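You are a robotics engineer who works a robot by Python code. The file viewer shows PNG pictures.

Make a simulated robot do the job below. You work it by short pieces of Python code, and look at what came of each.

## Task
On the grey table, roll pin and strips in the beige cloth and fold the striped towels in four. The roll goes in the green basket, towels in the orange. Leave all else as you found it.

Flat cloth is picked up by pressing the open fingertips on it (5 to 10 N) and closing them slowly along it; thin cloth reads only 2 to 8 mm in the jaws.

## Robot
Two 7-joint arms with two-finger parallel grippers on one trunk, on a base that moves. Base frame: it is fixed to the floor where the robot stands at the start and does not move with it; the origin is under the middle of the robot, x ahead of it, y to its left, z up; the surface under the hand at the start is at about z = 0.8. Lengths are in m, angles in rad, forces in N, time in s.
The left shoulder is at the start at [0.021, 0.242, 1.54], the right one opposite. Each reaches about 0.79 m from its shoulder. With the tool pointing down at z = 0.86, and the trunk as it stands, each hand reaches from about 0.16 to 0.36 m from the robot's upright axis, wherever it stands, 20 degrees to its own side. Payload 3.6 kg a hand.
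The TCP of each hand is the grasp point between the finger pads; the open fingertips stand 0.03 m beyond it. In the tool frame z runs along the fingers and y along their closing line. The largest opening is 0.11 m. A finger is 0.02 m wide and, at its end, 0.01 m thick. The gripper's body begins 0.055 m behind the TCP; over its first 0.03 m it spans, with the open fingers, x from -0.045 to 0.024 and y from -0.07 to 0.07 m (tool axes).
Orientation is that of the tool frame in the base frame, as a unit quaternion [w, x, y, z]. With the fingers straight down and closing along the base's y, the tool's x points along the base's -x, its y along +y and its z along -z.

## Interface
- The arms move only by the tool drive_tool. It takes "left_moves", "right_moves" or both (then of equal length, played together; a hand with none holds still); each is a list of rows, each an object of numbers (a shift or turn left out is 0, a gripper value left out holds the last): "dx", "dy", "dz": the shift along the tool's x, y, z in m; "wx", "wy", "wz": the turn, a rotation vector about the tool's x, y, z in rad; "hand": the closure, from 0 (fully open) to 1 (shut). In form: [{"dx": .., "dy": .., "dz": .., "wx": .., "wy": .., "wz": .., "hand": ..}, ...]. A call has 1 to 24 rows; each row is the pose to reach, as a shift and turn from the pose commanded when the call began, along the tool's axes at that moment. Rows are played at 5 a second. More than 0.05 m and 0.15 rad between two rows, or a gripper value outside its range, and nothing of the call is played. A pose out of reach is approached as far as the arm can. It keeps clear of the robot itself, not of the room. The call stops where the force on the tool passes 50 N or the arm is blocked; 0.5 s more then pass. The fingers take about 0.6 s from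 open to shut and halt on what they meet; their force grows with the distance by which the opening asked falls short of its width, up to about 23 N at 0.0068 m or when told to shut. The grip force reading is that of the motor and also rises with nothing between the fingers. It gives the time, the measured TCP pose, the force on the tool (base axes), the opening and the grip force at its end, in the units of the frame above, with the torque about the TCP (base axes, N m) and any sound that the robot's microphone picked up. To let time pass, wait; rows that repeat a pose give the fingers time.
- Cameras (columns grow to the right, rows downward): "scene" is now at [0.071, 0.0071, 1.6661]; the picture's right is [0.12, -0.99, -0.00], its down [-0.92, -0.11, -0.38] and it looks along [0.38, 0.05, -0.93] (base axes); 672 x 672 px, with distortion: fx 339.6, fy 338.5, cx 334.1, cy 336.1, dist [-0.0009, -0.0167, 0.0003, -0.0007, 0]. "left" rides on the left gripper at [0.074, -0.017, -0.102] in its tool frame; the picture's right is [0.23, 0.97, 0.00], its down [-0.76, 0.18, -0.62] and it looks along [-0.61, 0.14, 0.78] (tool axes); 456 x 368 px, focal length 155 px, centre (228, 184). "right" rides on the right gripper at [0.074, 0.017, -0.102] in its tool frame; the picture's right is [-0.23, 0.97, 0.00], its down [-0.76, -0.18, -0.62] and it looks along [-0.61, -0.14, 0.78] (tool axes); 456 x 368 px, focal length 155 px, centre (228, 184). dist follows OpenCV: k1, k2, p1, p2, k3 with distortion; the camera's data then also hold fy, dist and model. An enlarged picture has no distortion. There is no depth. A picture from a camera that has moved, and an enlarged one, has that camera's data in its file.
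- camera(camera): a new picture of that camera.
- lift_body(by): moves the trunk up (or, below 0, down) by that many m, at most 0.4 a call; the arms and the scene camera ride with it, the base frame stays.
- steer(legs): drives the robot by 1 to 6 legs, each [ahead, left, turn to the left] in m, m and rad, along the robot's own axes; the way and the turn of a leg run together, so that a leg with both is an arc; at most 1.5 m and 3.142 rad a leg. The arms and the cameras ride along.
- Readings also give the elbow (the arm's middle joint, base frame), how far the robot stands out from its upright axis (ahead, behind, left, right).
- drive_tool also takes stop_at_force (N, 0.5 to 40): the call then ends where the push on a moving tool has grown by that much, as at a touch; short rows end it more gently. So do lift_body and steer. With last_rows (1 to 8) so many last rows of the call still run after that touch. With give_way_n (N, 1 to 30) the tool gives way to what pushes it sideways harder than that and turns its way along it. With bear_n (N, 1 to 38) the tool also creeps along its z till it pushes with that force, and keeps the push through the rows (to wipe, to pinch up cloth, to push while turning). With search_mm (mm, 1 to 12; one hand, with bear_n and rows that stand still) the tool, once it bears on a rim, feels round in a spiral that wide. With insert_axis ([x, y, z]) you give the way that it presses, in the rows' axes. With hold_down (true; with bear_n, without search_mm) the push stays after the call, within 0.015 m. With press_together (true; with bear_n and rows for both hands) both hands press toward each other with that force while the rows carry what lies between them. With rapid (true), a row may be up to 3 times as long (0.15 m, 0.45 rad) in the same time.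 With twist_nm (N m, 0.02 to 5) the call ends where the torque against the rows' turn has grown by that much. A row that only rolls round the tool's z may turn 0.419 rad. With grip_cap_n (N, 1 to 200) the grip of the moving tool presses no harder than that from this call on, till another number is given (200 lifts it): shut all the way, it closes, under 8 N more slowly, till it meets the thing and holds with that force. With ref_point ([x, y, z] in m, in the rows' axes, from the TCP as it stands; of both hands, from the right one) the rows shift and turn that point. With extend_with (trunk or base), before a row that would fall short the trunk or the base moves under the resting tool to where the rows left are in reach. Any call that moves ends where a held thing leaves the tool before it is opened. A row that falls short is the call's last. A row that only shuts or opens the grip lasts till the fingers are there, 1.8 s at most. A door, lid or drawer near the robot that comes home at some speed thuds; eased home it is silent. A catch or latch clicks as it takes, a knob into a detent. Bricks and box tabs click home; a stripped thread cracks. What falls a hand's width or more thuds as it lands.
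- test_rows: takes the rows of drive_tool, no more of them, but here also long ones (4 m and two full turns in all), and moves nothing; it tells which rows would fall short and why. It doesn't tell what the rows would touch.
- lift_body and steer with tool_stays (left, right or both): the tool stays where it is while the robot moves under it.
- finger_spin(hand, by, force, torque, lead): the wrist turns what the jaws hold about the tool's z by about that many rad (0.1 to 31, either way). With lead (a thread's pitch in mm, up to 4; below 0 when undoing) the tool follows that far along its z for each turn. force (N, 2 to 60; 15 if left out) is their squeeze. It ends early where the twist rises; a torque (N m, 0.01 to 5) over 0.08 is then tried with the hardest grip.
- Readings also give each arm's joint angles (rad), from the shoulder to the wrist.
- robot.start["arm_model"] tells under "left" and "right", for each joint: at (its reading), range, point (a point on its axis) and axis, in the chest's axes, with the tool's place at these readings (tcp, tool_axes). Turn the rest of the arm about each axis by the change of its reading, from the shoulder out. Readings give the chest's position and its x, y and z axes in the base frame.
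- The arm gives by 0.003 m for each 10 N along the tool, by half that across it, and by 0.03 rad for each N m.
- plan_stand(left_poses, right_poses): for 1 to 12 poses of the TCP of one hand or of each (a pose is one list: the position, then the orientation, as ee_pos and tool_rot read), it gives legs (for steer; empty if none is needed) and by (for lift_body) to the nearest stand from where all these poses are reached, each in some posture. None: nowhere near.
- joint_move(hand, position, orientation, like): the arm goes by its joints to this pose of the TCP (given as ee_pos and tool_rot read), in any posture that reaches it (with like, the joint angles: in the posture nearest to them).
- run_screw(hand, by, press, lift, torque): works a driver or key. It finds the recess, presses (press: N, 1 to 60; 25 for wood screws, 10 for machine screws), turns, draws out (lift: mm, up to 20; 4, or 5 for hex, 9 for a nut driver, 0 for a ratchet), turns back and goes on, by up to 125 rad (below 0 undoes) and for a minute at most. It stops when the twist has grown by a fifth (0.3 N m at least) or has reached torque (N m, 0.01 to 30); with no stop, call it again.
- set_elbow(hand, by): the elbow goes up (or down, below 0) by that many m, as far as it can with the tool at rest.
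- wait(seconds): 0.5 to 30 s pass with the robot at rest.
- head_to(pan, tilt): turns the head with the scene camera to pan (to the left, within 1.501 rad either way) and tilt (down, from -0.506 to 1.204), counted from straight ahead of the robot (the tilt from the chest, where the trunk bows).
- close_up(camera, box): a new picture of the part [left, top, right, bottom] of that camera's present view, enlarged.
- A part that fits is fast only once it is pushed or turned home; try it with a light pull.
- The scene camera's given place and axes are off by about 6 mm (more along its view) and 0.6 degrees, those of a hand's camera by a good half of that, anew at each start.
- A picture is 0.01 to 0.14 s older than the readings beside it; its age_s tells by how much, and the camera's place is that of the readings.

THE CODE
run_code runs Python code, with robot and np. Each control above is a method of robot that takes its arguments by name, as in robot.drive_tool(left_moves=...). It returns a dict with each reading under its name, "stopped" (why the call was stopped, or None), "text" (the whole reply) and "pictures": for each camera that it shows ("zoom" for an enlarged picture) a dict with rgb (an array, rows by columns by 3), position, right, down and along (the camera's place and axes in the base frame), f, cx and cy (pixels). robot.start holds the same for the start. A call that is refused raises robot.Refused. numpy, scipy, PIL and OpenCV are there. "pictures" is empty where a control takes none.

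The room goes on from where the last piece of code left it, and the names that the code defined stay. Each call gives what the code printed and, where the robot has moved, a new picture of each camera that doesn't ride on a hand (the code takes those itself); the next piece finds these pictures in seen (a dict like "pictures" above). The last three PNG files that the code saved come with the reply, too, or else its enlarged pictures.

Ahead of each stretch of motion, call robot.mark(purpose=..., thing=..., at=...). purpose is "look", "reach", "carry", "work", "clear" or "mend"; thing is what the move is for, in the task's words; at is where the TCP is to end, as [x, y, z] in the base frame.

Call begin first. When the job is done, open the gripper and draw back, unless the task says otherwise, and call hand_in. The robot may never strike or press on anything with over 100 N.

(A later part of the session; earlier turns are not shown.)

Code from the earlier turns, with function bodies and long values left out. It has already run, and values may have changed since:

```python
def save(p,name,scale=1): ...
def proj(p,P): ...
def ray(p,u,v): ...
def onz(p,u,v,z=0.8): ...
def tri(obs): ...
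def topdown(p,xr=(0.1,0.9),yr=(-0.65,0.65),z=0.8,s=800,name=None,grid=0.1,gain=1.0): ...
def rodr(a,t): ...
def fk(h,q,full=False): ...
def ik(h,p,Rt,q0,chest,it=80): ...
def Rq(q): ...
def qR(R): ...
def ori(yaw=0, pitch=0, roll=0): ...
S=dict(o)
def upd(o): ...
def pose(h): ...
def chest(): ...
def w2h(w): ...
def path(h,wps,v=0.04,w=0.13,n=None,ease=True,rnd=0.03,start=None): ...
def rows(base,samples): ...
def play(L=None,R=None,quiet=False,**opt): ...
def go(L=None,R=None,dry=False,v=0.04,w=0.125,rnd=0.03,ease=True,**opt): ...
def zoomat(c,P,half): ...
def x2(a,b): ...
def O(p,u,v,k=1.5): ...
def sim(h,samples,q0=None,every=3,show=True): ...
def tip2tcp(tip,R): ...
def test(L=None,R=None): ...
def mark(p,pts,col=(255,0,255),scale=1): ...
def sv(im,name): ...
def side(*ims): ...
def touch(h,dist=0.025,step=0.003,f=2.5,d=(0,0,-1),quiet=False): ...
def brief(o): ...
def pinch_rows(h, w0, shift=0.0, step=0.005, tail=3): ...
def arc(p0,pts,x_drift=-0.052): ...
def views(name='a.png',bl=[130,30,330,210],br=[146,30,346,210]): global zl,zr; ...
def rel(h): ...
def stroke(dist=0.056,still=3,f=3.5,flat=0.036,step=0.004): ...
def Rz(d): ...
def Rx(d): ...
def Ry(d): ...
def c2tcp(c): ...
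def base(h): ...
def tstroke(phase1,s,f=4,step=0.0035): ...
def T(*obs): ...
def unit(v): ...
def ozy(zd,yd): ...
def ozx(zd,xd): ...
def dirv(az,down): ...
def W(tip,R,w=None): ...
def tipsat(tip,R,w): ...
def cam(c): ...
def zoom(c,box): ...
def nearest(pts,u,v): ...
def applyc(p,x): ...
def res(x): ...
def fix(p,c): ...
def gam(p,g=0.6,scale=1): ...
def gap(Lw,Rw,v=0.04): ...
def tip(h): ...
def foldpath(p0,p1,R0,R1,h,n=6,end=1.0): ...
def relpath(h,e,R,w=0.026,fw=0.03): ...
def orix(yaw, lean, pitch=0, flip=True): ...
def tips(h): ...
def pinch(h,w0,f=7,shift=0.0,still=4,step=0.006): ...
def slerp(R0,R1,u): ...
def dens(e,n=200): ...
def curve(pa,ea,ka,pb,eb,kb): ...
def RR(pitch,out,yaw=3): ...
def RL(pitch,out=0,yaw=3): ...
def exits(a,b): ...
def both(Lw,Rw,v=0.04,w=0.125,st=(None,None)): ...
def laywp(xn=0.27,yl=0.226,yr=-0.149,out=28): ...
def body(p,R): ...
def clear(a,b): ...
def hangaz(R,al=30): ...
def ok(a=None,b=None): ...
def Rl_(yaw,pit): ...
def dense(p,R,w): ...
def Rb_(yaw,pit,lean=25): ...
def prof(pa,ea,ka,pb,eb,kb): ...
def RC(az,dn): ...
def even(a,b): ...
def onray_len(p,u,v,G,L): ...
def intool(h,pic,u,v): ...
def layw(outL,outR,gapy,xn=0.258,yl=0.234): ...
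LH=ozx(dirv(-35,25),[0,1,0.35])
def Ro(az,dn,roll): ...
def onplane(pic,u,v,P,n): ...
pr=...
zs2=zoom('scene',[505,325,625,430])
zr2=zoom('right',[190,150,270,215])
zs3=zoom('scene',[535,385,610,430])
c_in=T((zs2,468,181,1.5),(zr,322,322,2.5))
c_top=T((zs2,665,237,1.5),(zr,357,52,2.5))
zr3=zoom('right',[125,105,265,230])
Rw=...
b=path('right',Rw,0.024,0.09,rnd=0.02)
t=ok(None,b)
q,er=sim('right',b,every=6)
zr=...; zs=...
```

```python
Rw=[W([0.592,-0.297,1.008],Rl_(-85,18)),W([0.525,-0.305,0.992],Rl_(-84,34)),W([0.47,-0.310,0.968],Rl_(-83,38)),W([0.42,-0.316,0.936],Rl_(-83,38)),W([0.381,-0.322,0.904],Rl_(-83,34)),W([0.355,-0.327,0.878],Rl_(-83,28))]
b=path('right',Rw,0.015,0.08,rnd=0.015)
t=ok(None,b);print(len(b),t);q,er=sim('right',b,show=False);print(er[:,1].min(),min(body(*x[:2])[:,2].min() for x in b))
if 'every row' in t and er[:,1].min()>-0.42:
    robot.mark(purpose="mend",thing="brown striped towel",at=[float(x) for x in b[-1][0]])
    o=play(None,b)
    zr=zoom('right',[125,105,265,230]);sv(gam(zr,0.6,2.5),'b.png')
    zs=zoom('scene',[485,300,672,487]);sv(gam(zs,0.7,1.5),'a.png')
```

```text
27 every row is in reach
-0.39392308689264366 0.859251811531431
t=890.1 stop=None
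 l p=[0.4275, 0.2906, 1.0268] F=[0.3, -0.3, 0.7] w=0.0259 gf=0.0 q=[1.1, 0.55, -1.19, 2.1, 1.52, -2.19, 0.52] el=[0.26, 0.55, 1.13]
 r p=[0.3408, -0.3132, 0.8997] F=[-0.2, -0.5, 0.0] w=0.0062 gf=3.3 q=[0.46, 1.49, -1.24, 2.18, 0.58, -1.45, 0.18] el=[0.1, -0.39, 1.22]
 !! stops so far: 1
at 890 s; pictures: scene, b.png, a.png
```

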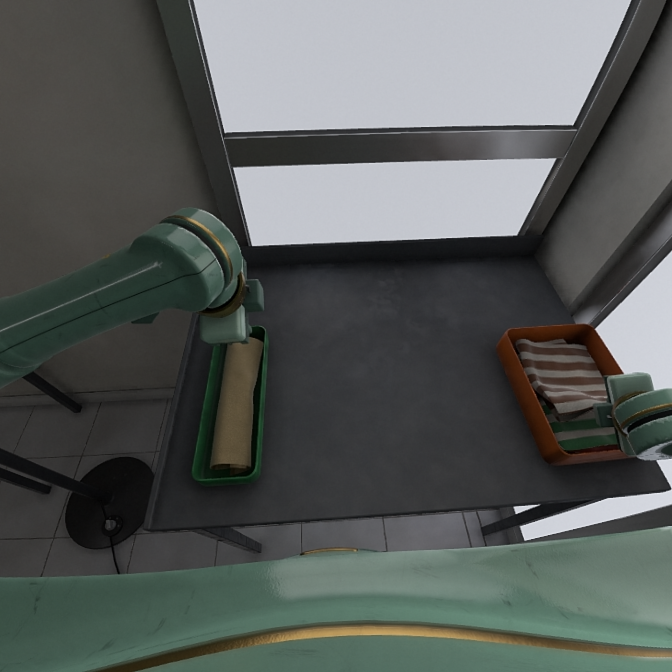

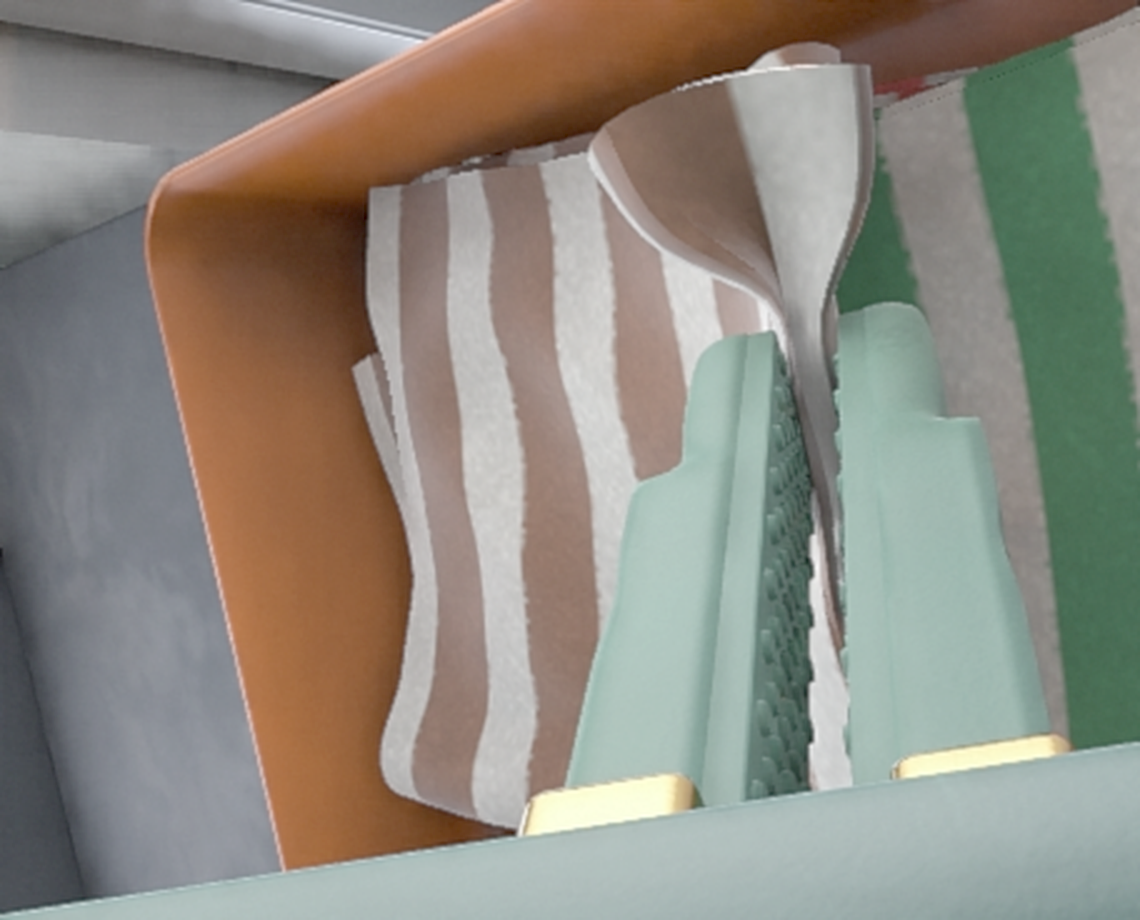

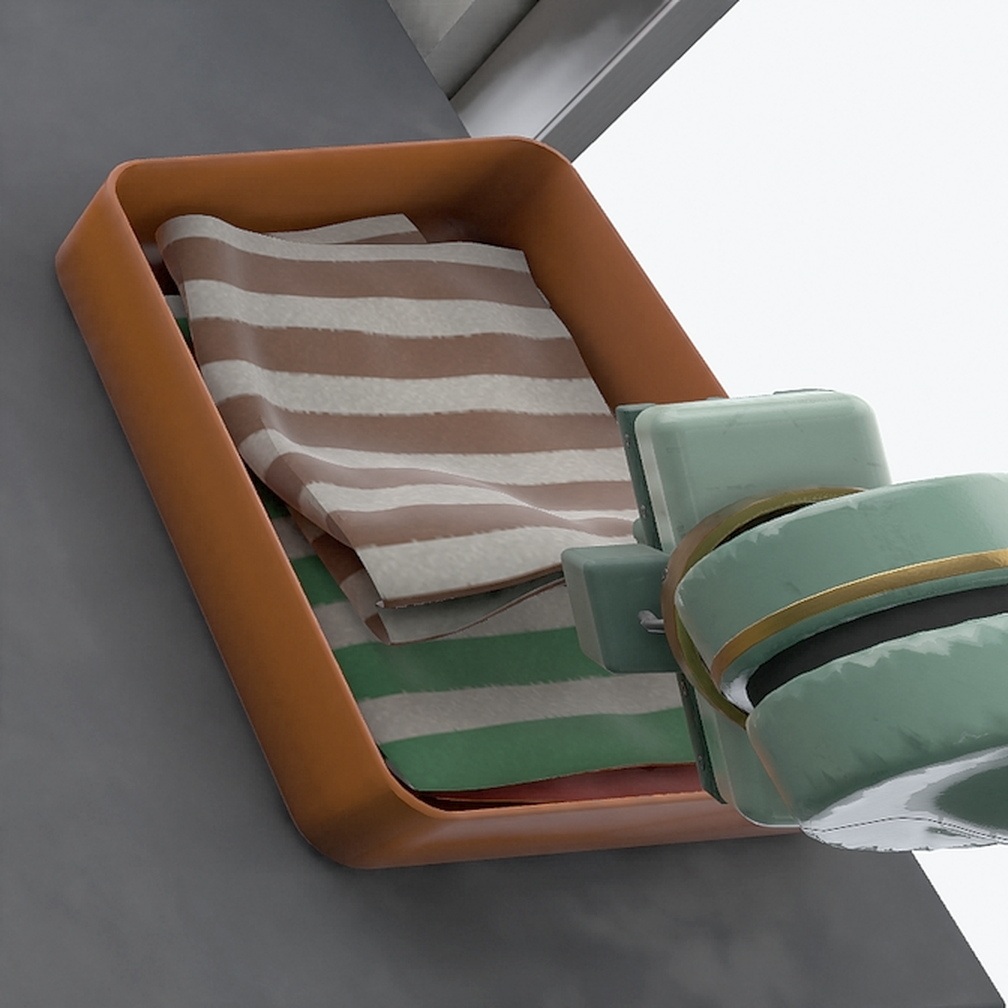

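```python
Re=orix(95,30,0)
Rw=[W([0.385,-0.323,0.955],Rl_(-82,22)),W([0.435,-0.31,1.035],Rl_(-80,15)),W([0.47,-0.26,1.11],orix(-60,30,8)),W([0.49,-0.15,1.145],orix(-10,30,3)),W([0.50,-0.04,1.15],orix(45,30,0)),W([0.50,0.045,1.15],Re)]
b=path('right',Rw,0.028,0.1,rnd=0.02)
t=ok(None,b);print(len(b),t);q,er=sim('right',b,every=6);print(er[:,1].min())
Lw=[W([0.485,0.245,0.985],RC(-80,10),0.03)]
a=path('left',Lw,0.028,0.1);print(len(a),ok(a));q,el=sim('left',a,every=6);print(min(body(*x[:2])[:,2].min() for x in a))
```

```text
43 every row is in reach
r 0 [ 0.346 -0.313  0.911] el [ 0.1  -0.39  1.23] q [ 0.49  1.5  -1.22  2.2   0.64 -1.47  0.14] err 0.0000
r 6 [ 0.407 -0.301  1.031] el [ 0.12 -0.39  1.24] q [ 0.78  1.47 -0.96  2.2   1.34 -1.86 -0.21] err 0.0000
r 12 [ 0.46  -0.238  1.138] el [ 0.19 -0.36  1.22] q [ 1.12  1.21 -0.85  2.14  1.81 -2.4  -0.5 ] err 0.0000
r 18 [ 0.47  -0.172  1.161] el [ 0.21 -0.35  1.21] q [ 1.09  1.12 -0.72  2.2   1.8  -2.27 -1.07] err 0.0000
r 24 [ 0.48  -0.111  1.172] el [ 0.23 -0.33  1.18] q [ 1.05  0.99 -0.58  2.15  1.86 -2.14 -1.68] err 0.0000
r 30 [ 0.489 -0.053  1.176] el [ 0.27 -0.29  1.16] q [ 1.06  0.82 -0.53  2.    2.03 -2.15 -2.23] err 0.0000
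r 36 [ 0.497 -0.001  1.176] el [ 0.3  -0.24  1.16] q [ 1.14  0.63 -0.55  1.76  2.26 -2.27 -2.69] err 0.0000
r 42 [0.501 0.03  1.176] el [ 0.33 -0.21  1.17] q [ 1.21  0.51 -0.6   1.59  2.41 -2.39 -2.92] err 0.0001
-0.3963593472472784
17 every row is in reach
l 0 [0.429 0.29  1.025] el [0.25 0.55 1.12] q [ 1.07  0.56 -1.15  2.09  1.49 -2.12  0.46] err 0.0000
l 6 [0.449 0.284 1.012] el [0.19 0.58 1.08] q [ 0.79  0.67 -0.83  1.97  1.5  -1.47 -0.14] err 0.0000
l 12 [0.47  0.277 0.997] el [0.16 0.56 1.04] q [ 0.6   0.58 -0.61  1.64  2.   -1.2  -0.79] err 0.0000
l 16 [0.48  0.274 0.99 ] el [0.17 0.53 1.03] q [ 0.56  0.46 -0.52  1.41  2.32 -1.31 -1.03] err 0.0000
0.9172050835489328
at 890 s; pictures: scene
```

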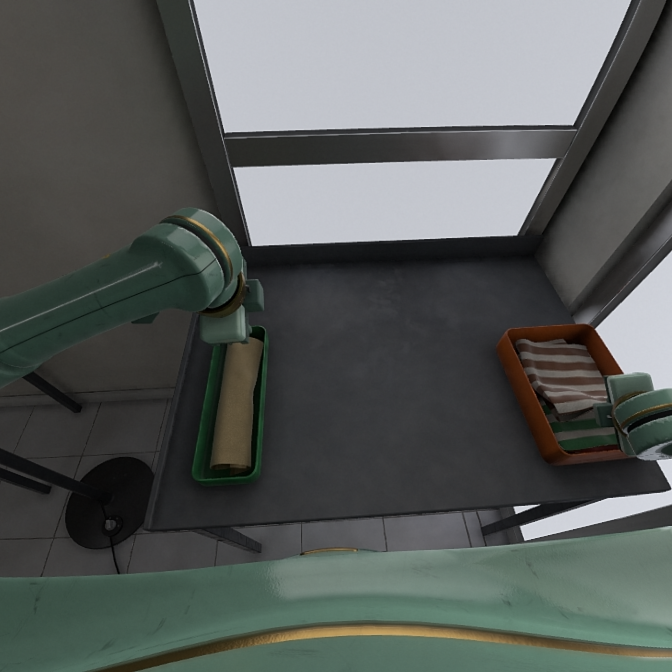

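```python
Re=orix(90,30,0);Rw[-1]=W([0.50,0.045,1.15],Re)
b=path('right',Rw,0.028,0.1,rnd=0.02);n=len(b)
a=path('left',Lw,0.028,0.1,n=20);a=[(*base('left'),None)]*(n-20)+a
t=ok(a,b);print(n,t,clear(a,b).min())
if 'every row' in t:
    robot.mark(purpose="mend",thing="brown striped towel",at=[float(x) for x in b[-1][0]])
    o=play(a,b);upd(robot.wait(seconds=2))
    Pc=np.array([0.495,0.09,0.99])
    zs=zoomat('scene',Pc,75);zl=zoomat('left',Pc,70)
    sv(gam(zs,0.6,1.5),'a.png');sv(gam(zl,0.55,2.5),'b.png')
```

```text
42 every row is in reach 0.245
t=899.8 stop=None
 l p=[0.48, 0.2738, 0.9898] F=[0.3, -0.3, 0.6] w=0.0289 gf=0.0 q=[0.56, 0.46, -0.52, 1.42, 2.31, -1.3, -1.03] el=[0.17, 0.53, 1.03]
 r p=[0.5003, 0.0303, 1.1759] F=[-0.9, -1.1, -1.0] w=0.0043 gf=23.2 q=[1.21, 0.55, -0.63, 1.64, 2.35, -2.31, -2.87] el=[0.32, -0.22, 1.17]
 !! stops so far: 1
at 902 s; pictures: scene, a.png, b.png
```

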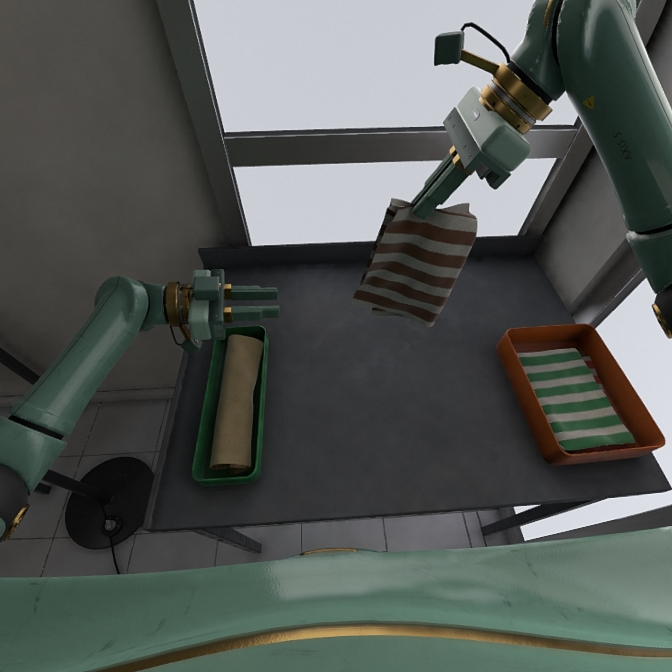

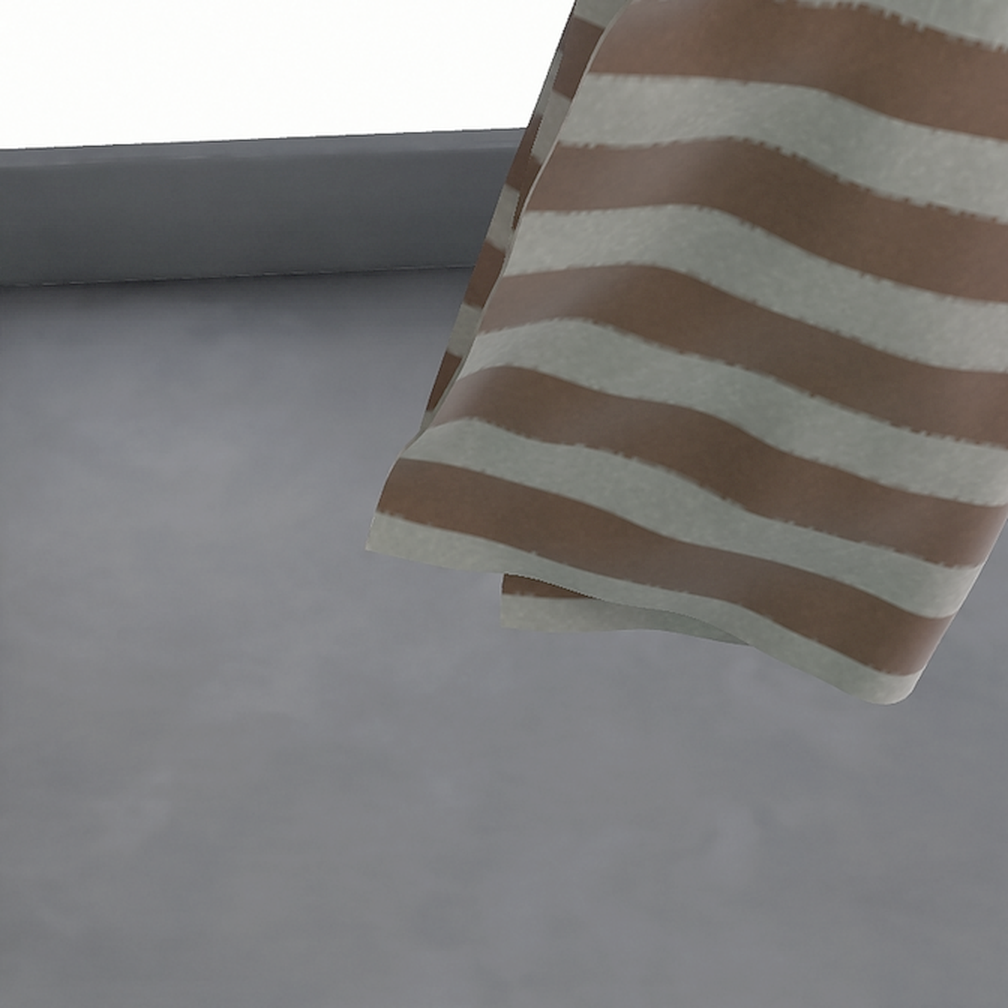

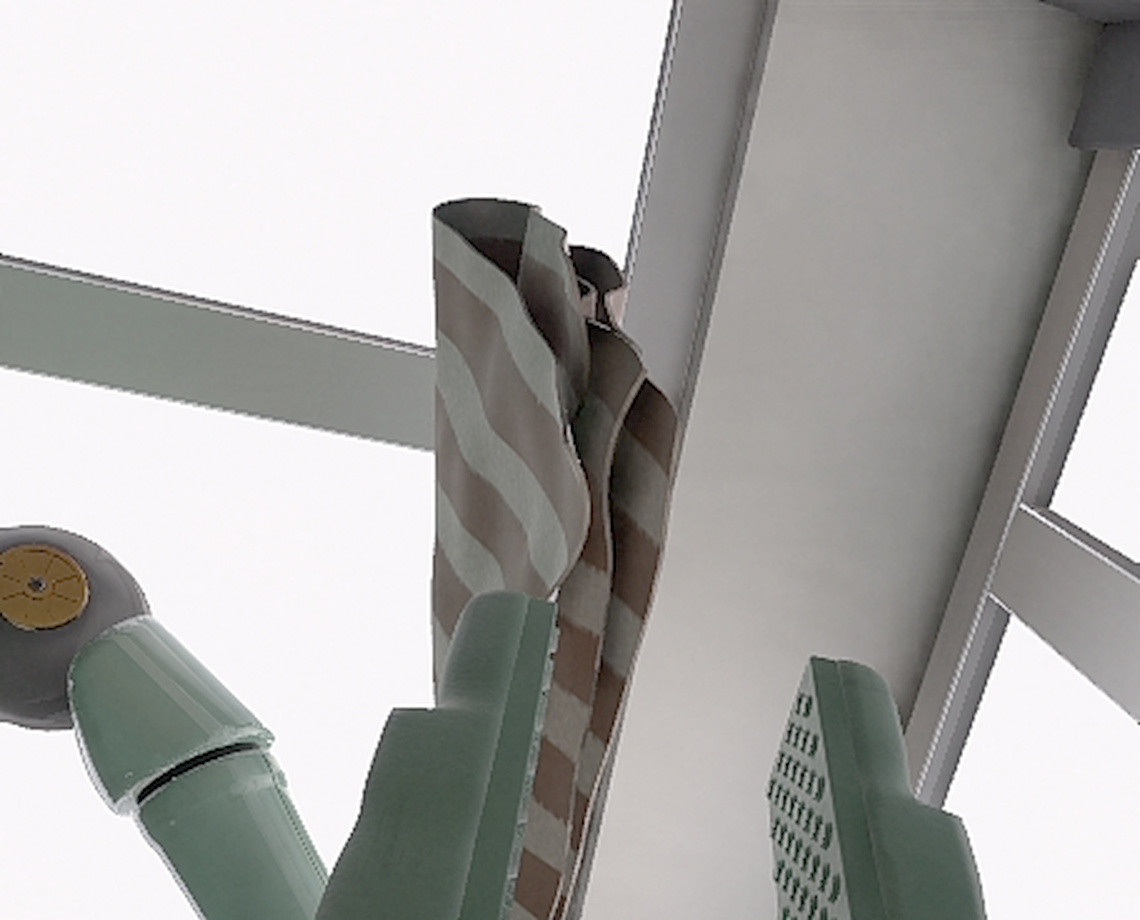

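```python
zl=zoomat('left',np.array([0.505,0.11,0.972]),28);sv(gam(zl,0.5,2.5),'a.png')
zs=zoomat('scene',np.array([0.50,0.10,0.98]),36);sv(gam(zs,0.6,1.5),'b.png')
zr=zoomat('right',np.array([0.50,0.10,1.0]),60);sv(gam(zr,0.6,2.5),'c.png')
```

```text
at 902 s; pictures: a.png, b.png, c.png
```

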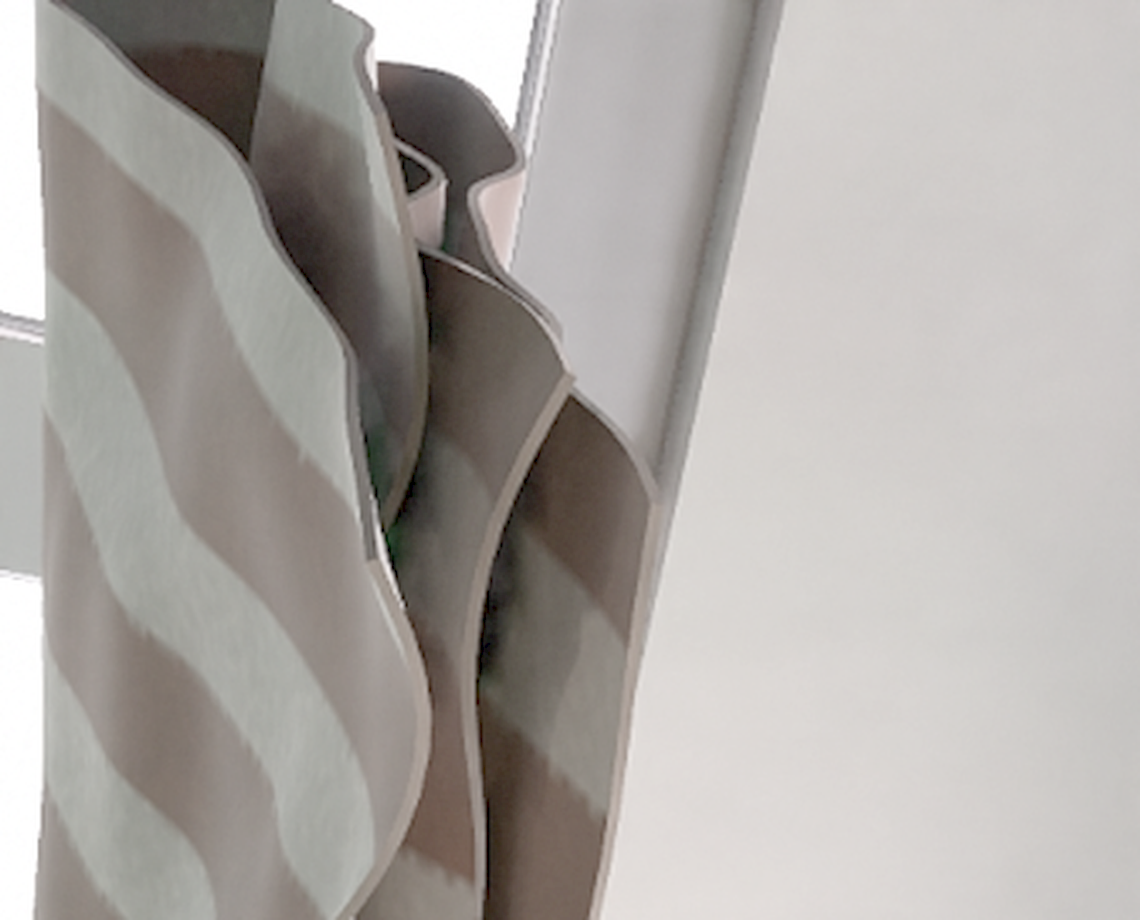

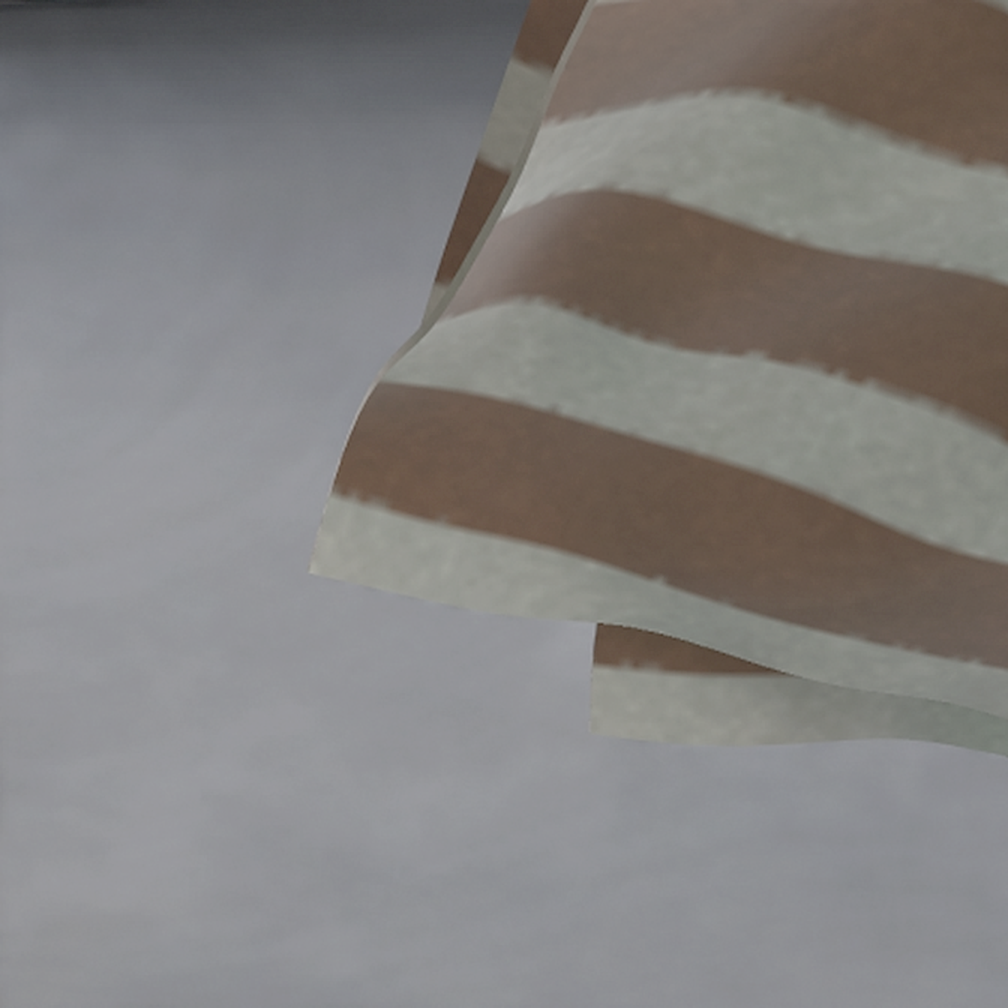

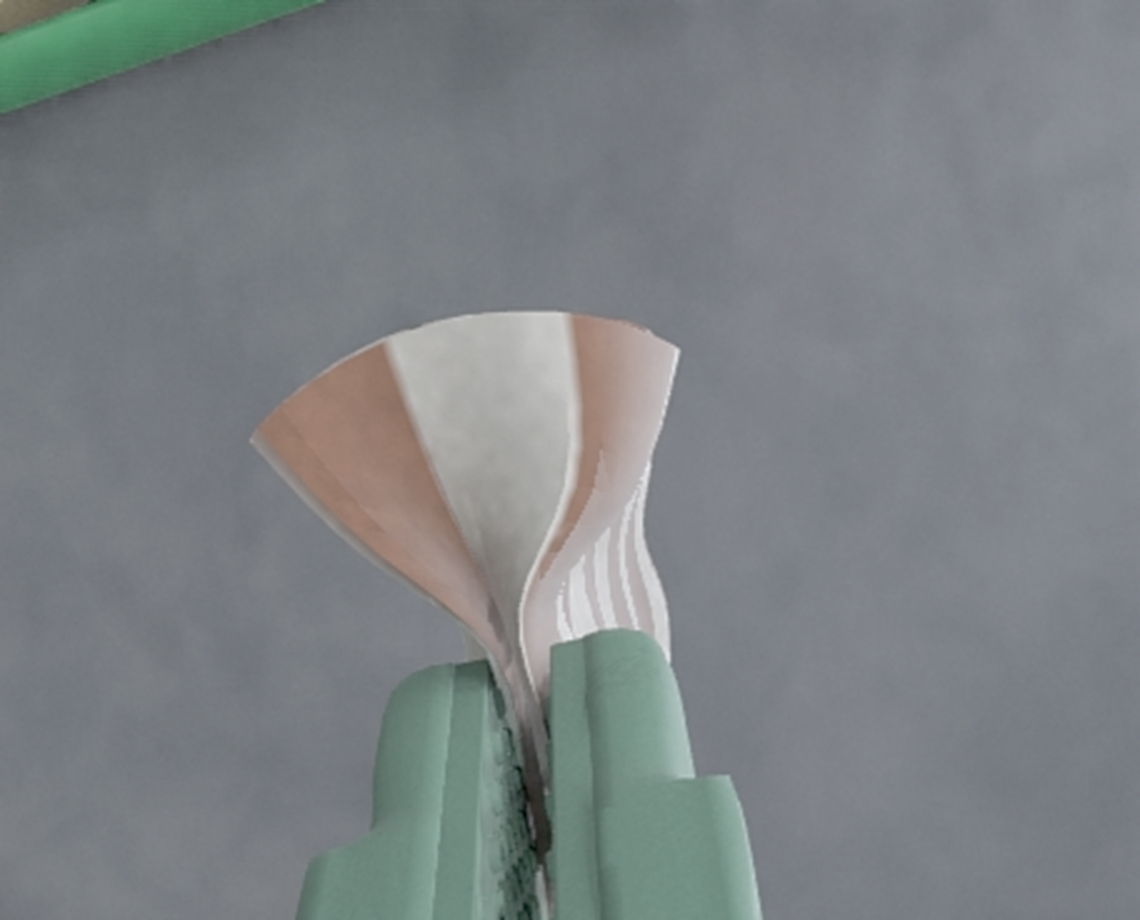

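```python
C=T((zs,310,573,1.5),(zl,372,560,2.5));b1=T((zs,330,494,1.5),(zl,408,630,2.5));b2=T((zs,380,381,1.5),(zl,385,855,2.5))
e=curve(zs,[(400,594),(500,614),(600,623),(700,645),(800,678)],1.5,zl,np.array([(372,560),(355,420),(348,355),(275,240),(245,160),(130,65),(60,0)]),2.5)
print('far outer');T((zs,435,283,1.5),(zl,612,815,2.5));T((zs,435,283,1.5),(zl,628,650,2.5))
for nm,uv in [('far inner corner',(570,378)),('far inner b1',(490,520)),('far inner b2',(468,690)),('far outer corner',(655,503))]:
    r_=ray(zl,uv[0]/2.5,uv[1]/2.5);d=r_[1] if isinstance(r_,tuple) else r_
    print(nm,[np.round(zl['position']+d*(y-zl['position'][1])/d[1],3).tolist() for y in (0.11,0.09)])
```

```text
[0.4879 0.1239 0.9807] [0.0001 0.0001]
[0.4933 0.1213 0.9869] [0.0014 0.0014]
[0.495  0.1167 1.006 ] [0.0004 0.0004]
[0.488 0.113 0.977] 0.0 22
[0.488 0.1   0.973] 0.0 43
[0.489 0.088 0.971] 0.0 58
[0.487 0.076 0.969] 0.0 76
[0.485 0.063 0.966] 0.0 97
far outer
[0.5158 0.1091 1.001 ] [0.0004 0.0004]
[0.5187 0.1068 0.991 ] [0.0057 0.0057]
far inner corner [[0.504, 0.11, 0.966], [0.508, 0.09, 0.968]]
far inner b1 [[0.499, 0.11, 0.978], [0.503, 0.09, 0.981]]
far inner b2 [[0.5, 0.11, 0.992], [0.504, 0.09, 0.996]]
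far outer corner [[0.513, 0.11, 0.974], [0.518, 0.09, 0.977]]
at 902 s; pictures: none, as the robot has not moved
```

```python
Rg=RC(-88,15);tg=np.array([0.4835,0.0975,0.9835]);d=Rg[:,2]
a=path('left',[W(np.array([0.4905,0.0975,0.9835])-0.05*d,Rg,0.018)],0.025,0.08)
a+=path('left',[W(np.array([0.4905,0.0975,0.9835])-0.016*d,Rg),W(tg,Rg)],0.011,0.08,rnd=0.004,start=a[-1])
t=ok(a);print(len(a),t)
if 'every row' in t:
    robot.mark(purpose="mend",thing="brown striped towel",at=[float(x) for x in a[-1][0]])
    o=play(a);upd(robot.wait(seconds=0.8))
    zs2=zoomat('scene',tg,40);zl2=zoomat('left',tg,60)
    sv(gam(zs2,0.6,1.5),'a.png');sv(gam(zl2,0.55,2.5),'b.png')
```

```text
11 every row is in reach
t=904.5 stop=None
 l p=[0.4823, 0.126, 0.9911] F=[0.5, -0.7, 0.5] w=0.0181 gf=0.1 q=[0.73, 0.19, -0.72, 1.29, 2.08, -1.24, -0.94] el=[0.22, 0.45, 1.03]
 r p=[0.5008, 0.0301, 1.1756] F=[-0.8, -1.0, -0.8] w=0.0043 gf=22.7 q=[1.22, 0.54, -0.63, 1.63, 2.36, -2.31, -2.88] el=[0.32, -0.22, 1.17]
 !! stops so far: 1
at 905 s; pictures: scene, a.png, b.png
```

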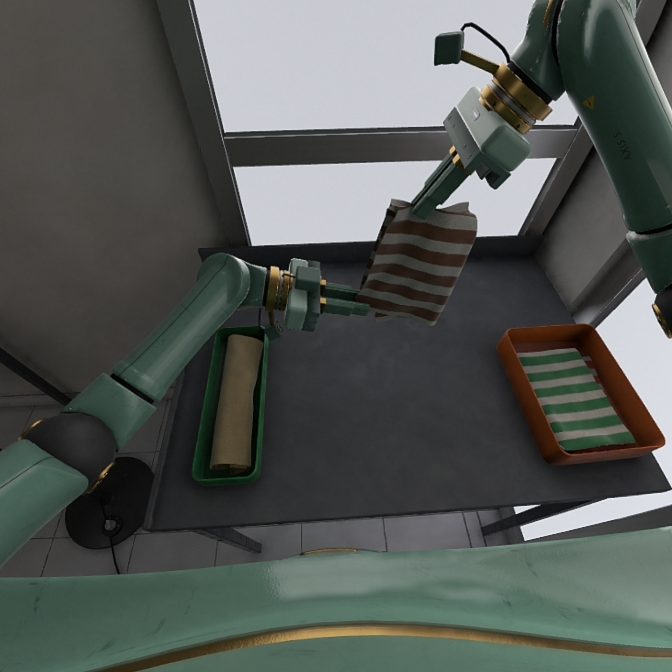

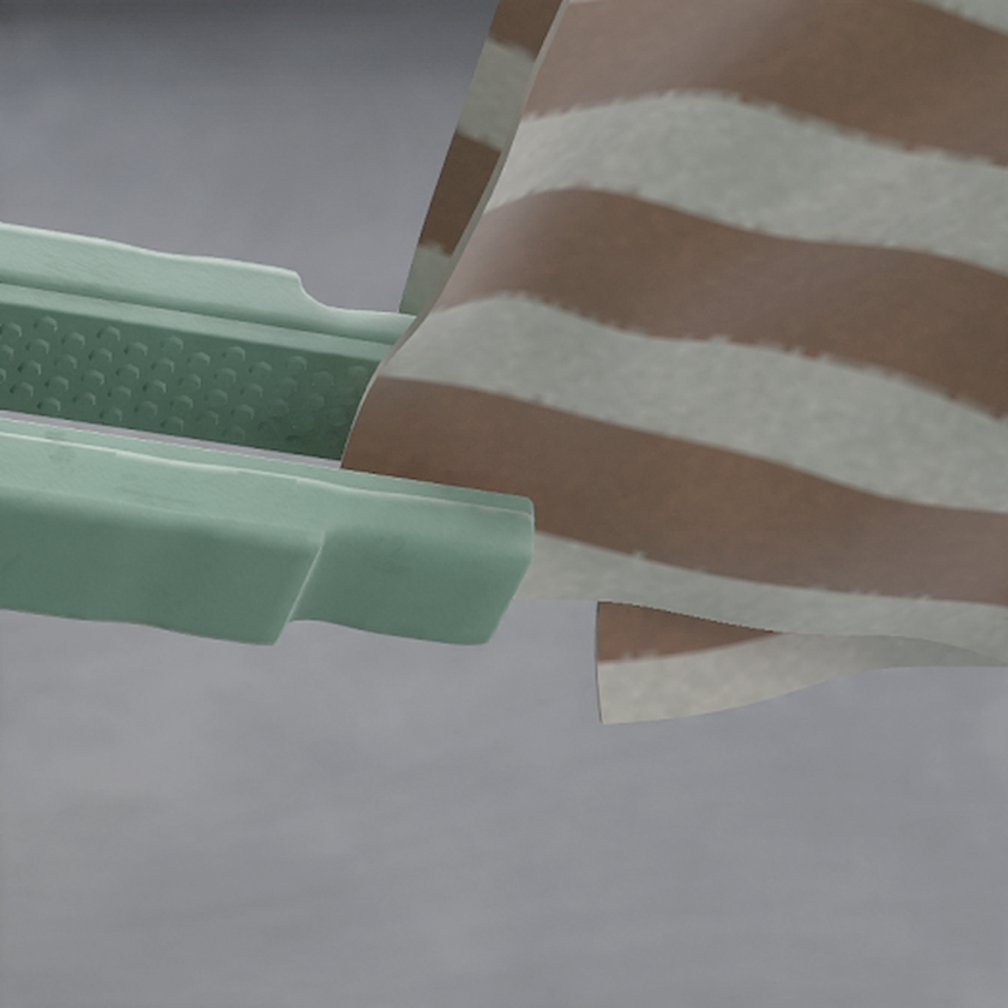

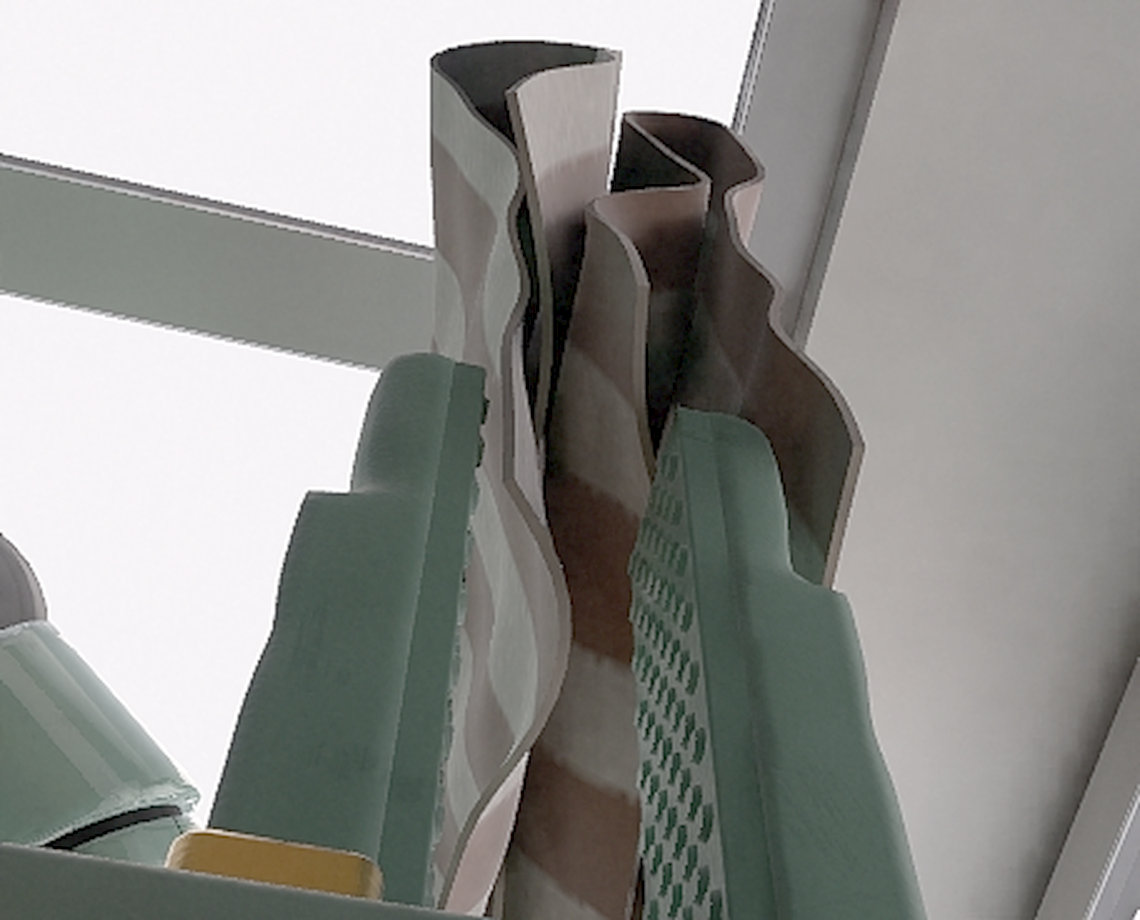

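```python
p,R=base('left');p2=p+R@np.array([0,-0.002,0.002])
robot.mark(purpose="mend",thing="brown striped towel",at=[float(x) for x in p2])
o=play([(p2,R,1.0),(p2,R,1.0)],None,grip_cap_n=200)
zl2=zoomat('left',tg,60);sv(gam(zl2,0.55,2.5),'b.png')
RL0=pose('left')[1];RR0=pose('right')[1]
LH2=Rz(-15)@LH;RRe=RC(70,12)
print(np.round(tip('left'),3))
```

```text
t=906.4 stop=None
 l p=[0.4806, 0.1247, 0.9907] F=[0.6, -0.6, 0.8] w=0.0022 gf=4.1 q=[0.72, 0.19, -0.72, 1.3, 2.07, -1.24, -0.94] el=[0.22, 0.45, 1.03]
 r p=[0.5007, 0.0302, 1.1757] F=[-0.8, -1.1, -1.0] w=0.0043 gf=22.5 q=[1.22, 0.54, -0.63, 1.63, 2.36, -2.31, -2.88] el=[0.32, -0.22, 1.17]
 !! stops so far: 1
[0.481 0.096 0.983]
at 907 s; pictures: scene, b.png
```

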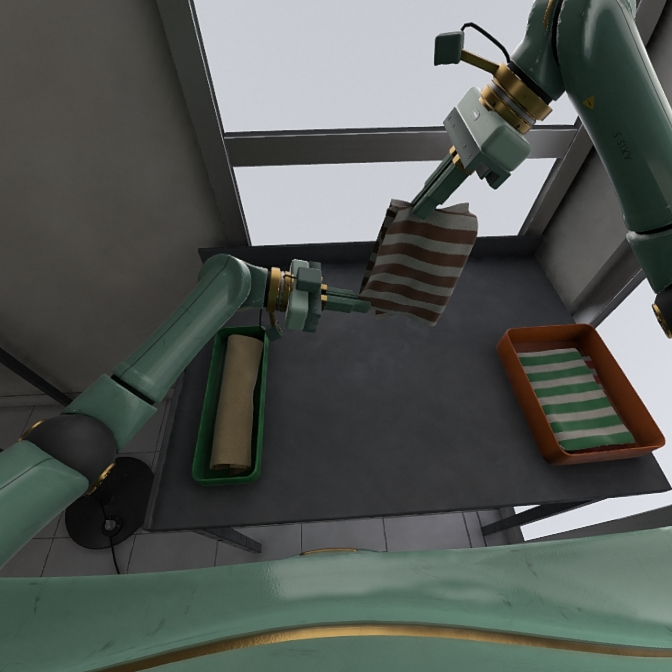

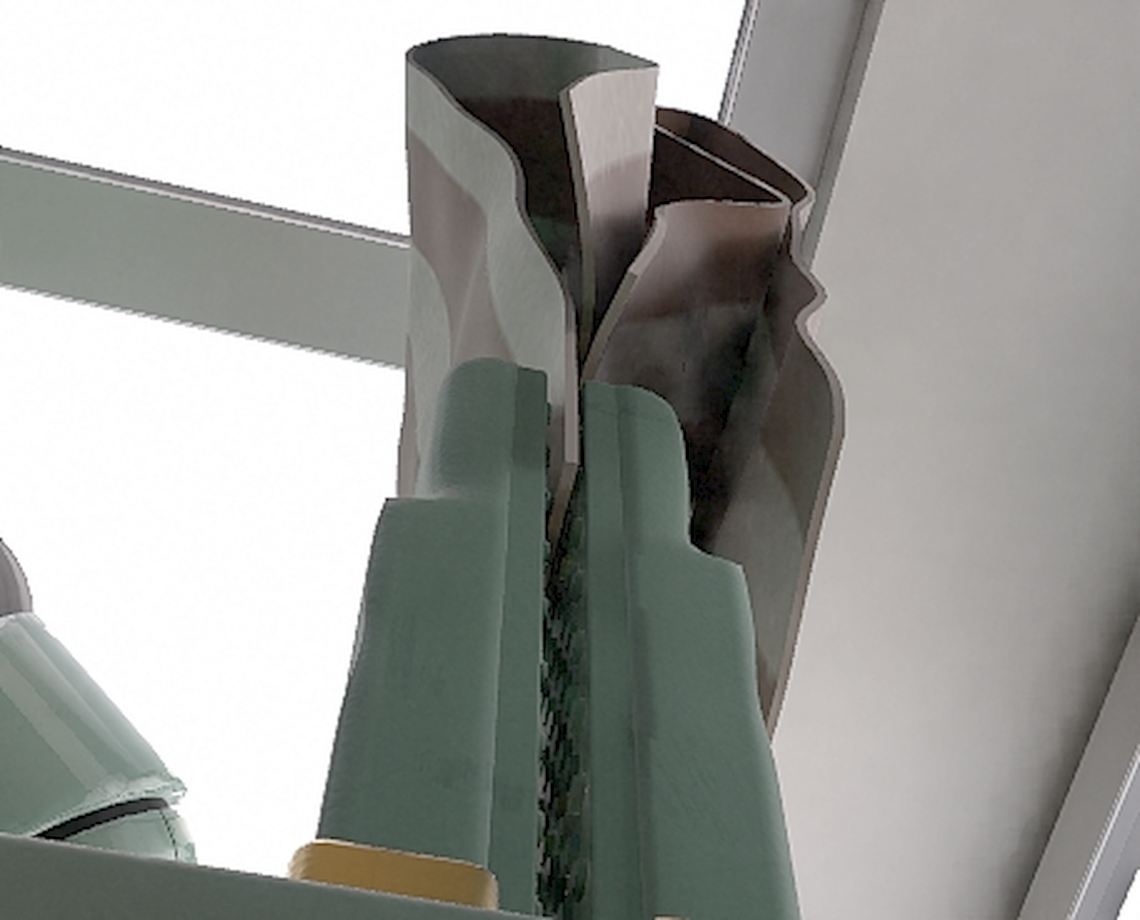

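```python
a1,b1=both([W([0.497,0.155,1.05],slerp(RL0,LH2,0.3)),W([0.52,0.19,1.16],slerp(RL0,LH2,0.62))],[W([0.505,0.045,1.135],orix(80,30,0))],v=0.028,w=0.1)
d_=np.array([np.linalg.norm(x[0]+0.02*x[1][:,2]-y[0]-0.025*y[1][:,2]) for x,y in zip(a1,b1)]);print(d_.round(3),clear(a1,b1))
so=(b1[-1][0],b1[-1][1],w2h(0.04))
a2,b2=both([W([0.55,0.195,1.26],slerp(RL0,LH2,0.85)),W([0.575,0.17,1.335],LH2)],[W([0.515,-0.03,1.13],slerp(so[1],RRe,0.25),0.04),W([0.52,-0.05,1.04],slerp(so[1],RRe,0.65)),W([0.50,-0.005,0.99],RRe,0.035)],v=0.028,w=0.11,st=(a1[-1],so))
a2=path('left',[W([0.55,0.195,1.26],slerp(RL0,LH2,0.85)),W([0.575,0.17,1.335],LH2)],0.02,0.1,start=a1[-1]);a2+=[a2[-1]]*(len(b2)-len(a2))
a=a1+[a1[-1]]*2+a2;b=b1+[so]*2+b2
t=ok(a,b);print(len(a),t,clear(a,b).min(),S['left_finger_force'])
q,el=sim('left',a,every=8);q,er=sim('right',b,every=6);print(er[:,1].min())
```

```text
[0.174 0.166 0.159 0.155 0.151 0.147 0.143 0.143 0.147 0.153 0.158] [0.147 0.143 0.137 0.13  0.124 0.119 0.115 0.117 0.124 0.128 0.131]
45 right hand would fall short: row 11, 12, 13, 14, 15, 16, 17, 18, 19, 20, 21, 22, 23, 24 (row 11: joint 6, 7 at its end (1 is at the shoulder); short by 0.004 m and 0.035 rad; another posture of the arm reaches the last pose; with extend_with the robot looks for a place from which the rows are in reach) 0.115 4.1
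l 0 [0.482 0.132 1.   ] el [0.22 0.46 1.03] q [ 0.73  0.21 -0.72  1.34  2.04 -1.23 -0.93] err 0.0002
l 8 [0.505 0.206 1.146] el [0.25 0.53 1.1 ] q [ 0.97  0.44 -0.69  1.75  1.76 -1.32 -0.91] err 0.0000
l 16 [0.526 0.216 1.239] el [0.28 0.53 1.15] q [ 1.18  0.43 -0.68  1.77  1.69 -1.41 -0.96] err 0.0000
l 24 [0.558 0.191 1.348] el [0.32 0.49 1.23] q [ 1.45  0.29 -0.7   1.6   1.58 -1.48 -1.11] err 0.0001
l 32 [0.558 0.191 1.348] el [0.32 0.49 1.23] q [ 1.45  0.29 -0.7   1.6   1.58 -1.48 -1.11] err 0.0001
l 40 [0.558 0.191 1.348] el [0.32 0.49 1.23] q [ 1.45  0.29 -0.7   1.6   1.58 -1.48 -1.11] err 0.0001
l 44 [0.558 0.191 1.348] el [0.32 0.49 1.23] q [ 1.45  0.29 -0.7   1.6   1.58 -1.48 -1.11] err 0.0001
r 0 [0.501 0.03  1.175] el [ 0.32 -0.22  1.17] q [ 1.21  0.54 -0.63  1.63  2.35 -2.31 -2.87] err 0.0000
r 6 [0.502 0.03  1.166] el [ 0.32 -0.22  1.16] q [ 1.17  0.55 -0.61  1.69  2.25 -2.26 -2.81] err 0.0000
r 12 [0.502 0.03  1.161] el [ 0.31 -0.22  1.15] q [ 1.14  0.55 -0.6   1.72  2.2  -2.23 -2.77] err 0.0000
r 18 [ 0.503 -0.02   1.156] el [ 0.29 -0.17  1.08] q [ 0.88  0.35 -0.13  1.9   2.25 -2.84 -2.95] err 0.0001
r 24 [ 0.503 -0.052  1.122] el [ 0.28 -0.22  1.09] q [ 0.87  0.51 -0.28  2.31  2.27 -2.84 -2.95] err 0.1318
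r 30 [ 0.503 -0.066  1.07 ] el [ 0.29 -0.21  1.1 ] q [ 0.94  0.54 -0.75  2.49  1.93 -2.84 -2.95] err 0.2603
r 36 [ 0.497 -0.055  1.03 ] el [ 0.33 -0.17  1.14] q [ 1.21  0.41 -1.58  2.49  1.6  -2.84 -2.95] err 0.3523
r 42 [ 0.491 -0.036  1.001] el [ 0.33 -0.15  1.13] q [ 1.21  0.35 -1.96  2.49  1.6  -2.84 -2.95] err 0.4550
r 44 [ 0.49  -0.033  0.996] el [ 0.33 -0.15  1.13] q [ 1.21  0.35 -2.03  2.49  1.6  -2.84 -2.95] err 0.4737
-0.23659873830487343
at 907 s; pictures: scene
```

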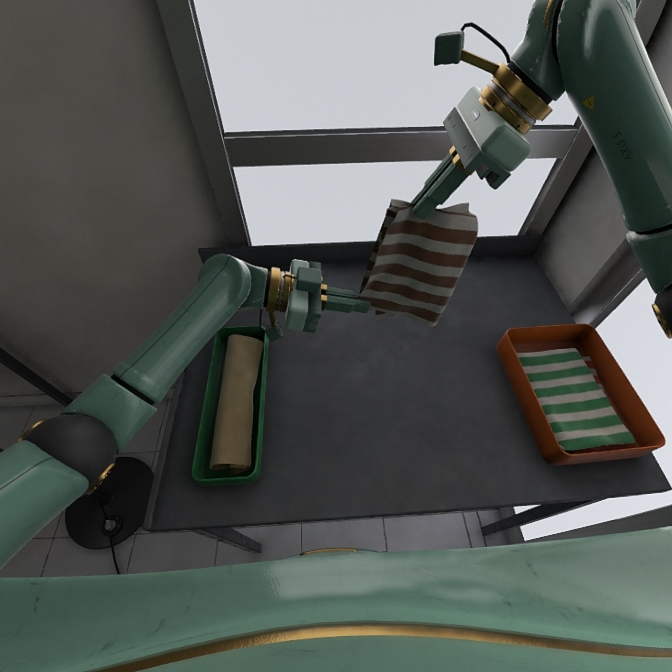

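```python
o=robot.wait(seconds=0.6);upd(o);brief(o)
Rw2=[W([0.515,-0.03,1.125],ozx(dirv(70,52),[1,0.3,0]),0.04),W([0.52,-0.05,1.05],ozx(dirv(65,35),[0.8,-0.5,-0.3])),W([0.50,-0.005,0.99],RRe,0.035)]
b2=path('right',Rw2,0.028,0.12,start=so)
a2=path('left',[W([0.55,0.195,1.26],slerp(RL0,LH2,0.85)),W([0.575,0.17,1.335],LH2)],0.02,0.1,start=a1[-1]);a2+=[a2[-1]]*(len(b2)-len(a2))
a=a1+[a1[-1]]*2+a2;b=b1+[so]*2+b2
t=ok(a,b);print(len(a),t,clear(a,b).min())
q,er=sim('right',b,every=6);print(er[:,1].min())
```

```text
t=907.9 stop=None
 l p=[0.4806, 0.1246, 0.9908] F=[0.4, -0.6, 0.9] w=0.0022 gf=5.0 q=[0.72, 0.19, -0.72, 1.3, 2.07, -1.24, -0.94] el=[0.22, 0.45, 1.03]
 r p=[0.5007, 0.0302, 1.1757] F=[-0.7, -1.0, -0.9] w=0.0043 gf=22.7 q=[1.22, 0.54, -0.63, 1.63, 2.36, -2.31, -2.88] el=[0.32, -0.22, 1.17]
 !! stops so far: 1
46 right hand would fall short: row 23, 24 (row 23: joint 6, 7 at its end (1 is at the shoulder); short by 0.006 m and 3.019 rad; another posture of the arm reaches the last pose; with extend_with the robot looks for a place from which the rows are in reach) 0.115
r 0 [0.501 0.03  1.175] el [ 0.32 -0.22  1.17] q [ 1.21  0.54 -0.63  1.63  2.35 -2.31 -2.87] err 0.0000
r 6 [0.502 0.03  1.166] el [ 0.32 -0.22  1.16] q [ 1.17  0.55 -0.61  1.69  2.25 -2.26 -2.81] err 0.0000
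r 12 [0.502 0.03  1.161] el [ 0.31 -0.22  1.15] q [ 1.14  0.56 -0.6   1.72  2.2  -2.23 -2.77] err 0.0000
r 18 [ 0.505 -0.006  1.155] el [ 0.29 -0.26  1.15] q [ 1.08  0.69 -0.57  1.75  2.17 -2.06 -2.4 ] err 0.0002
r 24 [ 0.509 -0.048  1.143] el [ 0.26 -0.3   1.15] q [ 0.98  0.84 -0.53  1.79  2.11 -1.84 -1.93] err 0.0002
r 30 [ 0.509 -0.067  1.086] el [ 0.2  -0.32  1.11] q [ 0.66  0.9  -0.38  1.79  2.02 -1.45 -1.67] err 0.0000
r 36 [ 0.502 -0.058  1.041] el [ 0.18 -0.31  1.08] q [ 0.49  0.86 -0.35  1.72  2.13 -1.24 -1.38] err 0.0000
r 42 [ 0.493 -0.038  1.005] el [ 0.16 -0.3   1.06] q [ 0.36  0.79 -0.36  1.64  2.31 -1.08 -1.14] err 0.0002
r 45 [ 0.49  -0.033  0.996] el [ 0.15 -0.29  1.05] q [ 0.33  0.77 -0.36  1.63  2.35 -1.03 -1.08] err 0.0000
-0.3180693829508256
at 908 s; pictures: scene
```

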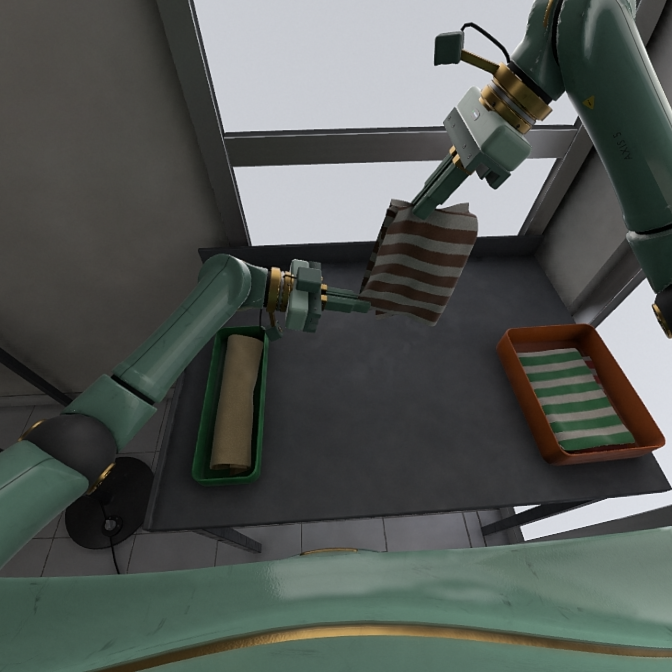

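```python
robot.mark(purpose="mend",thing="brown striped towel",at=[float(x) for x in pose('left')[0]])
o=robot.drive_tool(left_moves=[{'hand':1.0},{'hand':1.0}],grip_cap_n=22);upd(o);brief(o)
```

```text
t=908.4 stop=None
 l p=[0.4806, 0.1246, 0.9908] F=[0.5, -0.6, 0.9] w=0.0022 gf=4.6 q=[0.72, 0.19, -0.72, 1.3, 2.07, -1.24, -0.94] el=[0.22, 0.45, 1.03]
 r p=[0.5007, 0.0302, 1.1757] F=[-0.8, -1.0, -0.9] w=0.0043 gf=22.7 q=[1.22, 0.54, -0.63, 1.63, 2.36, -2.31, -2.88] el=[0.32, -0.22, 1.17]
 !! stops so far: 1
at 908 s; pictures: scene
```

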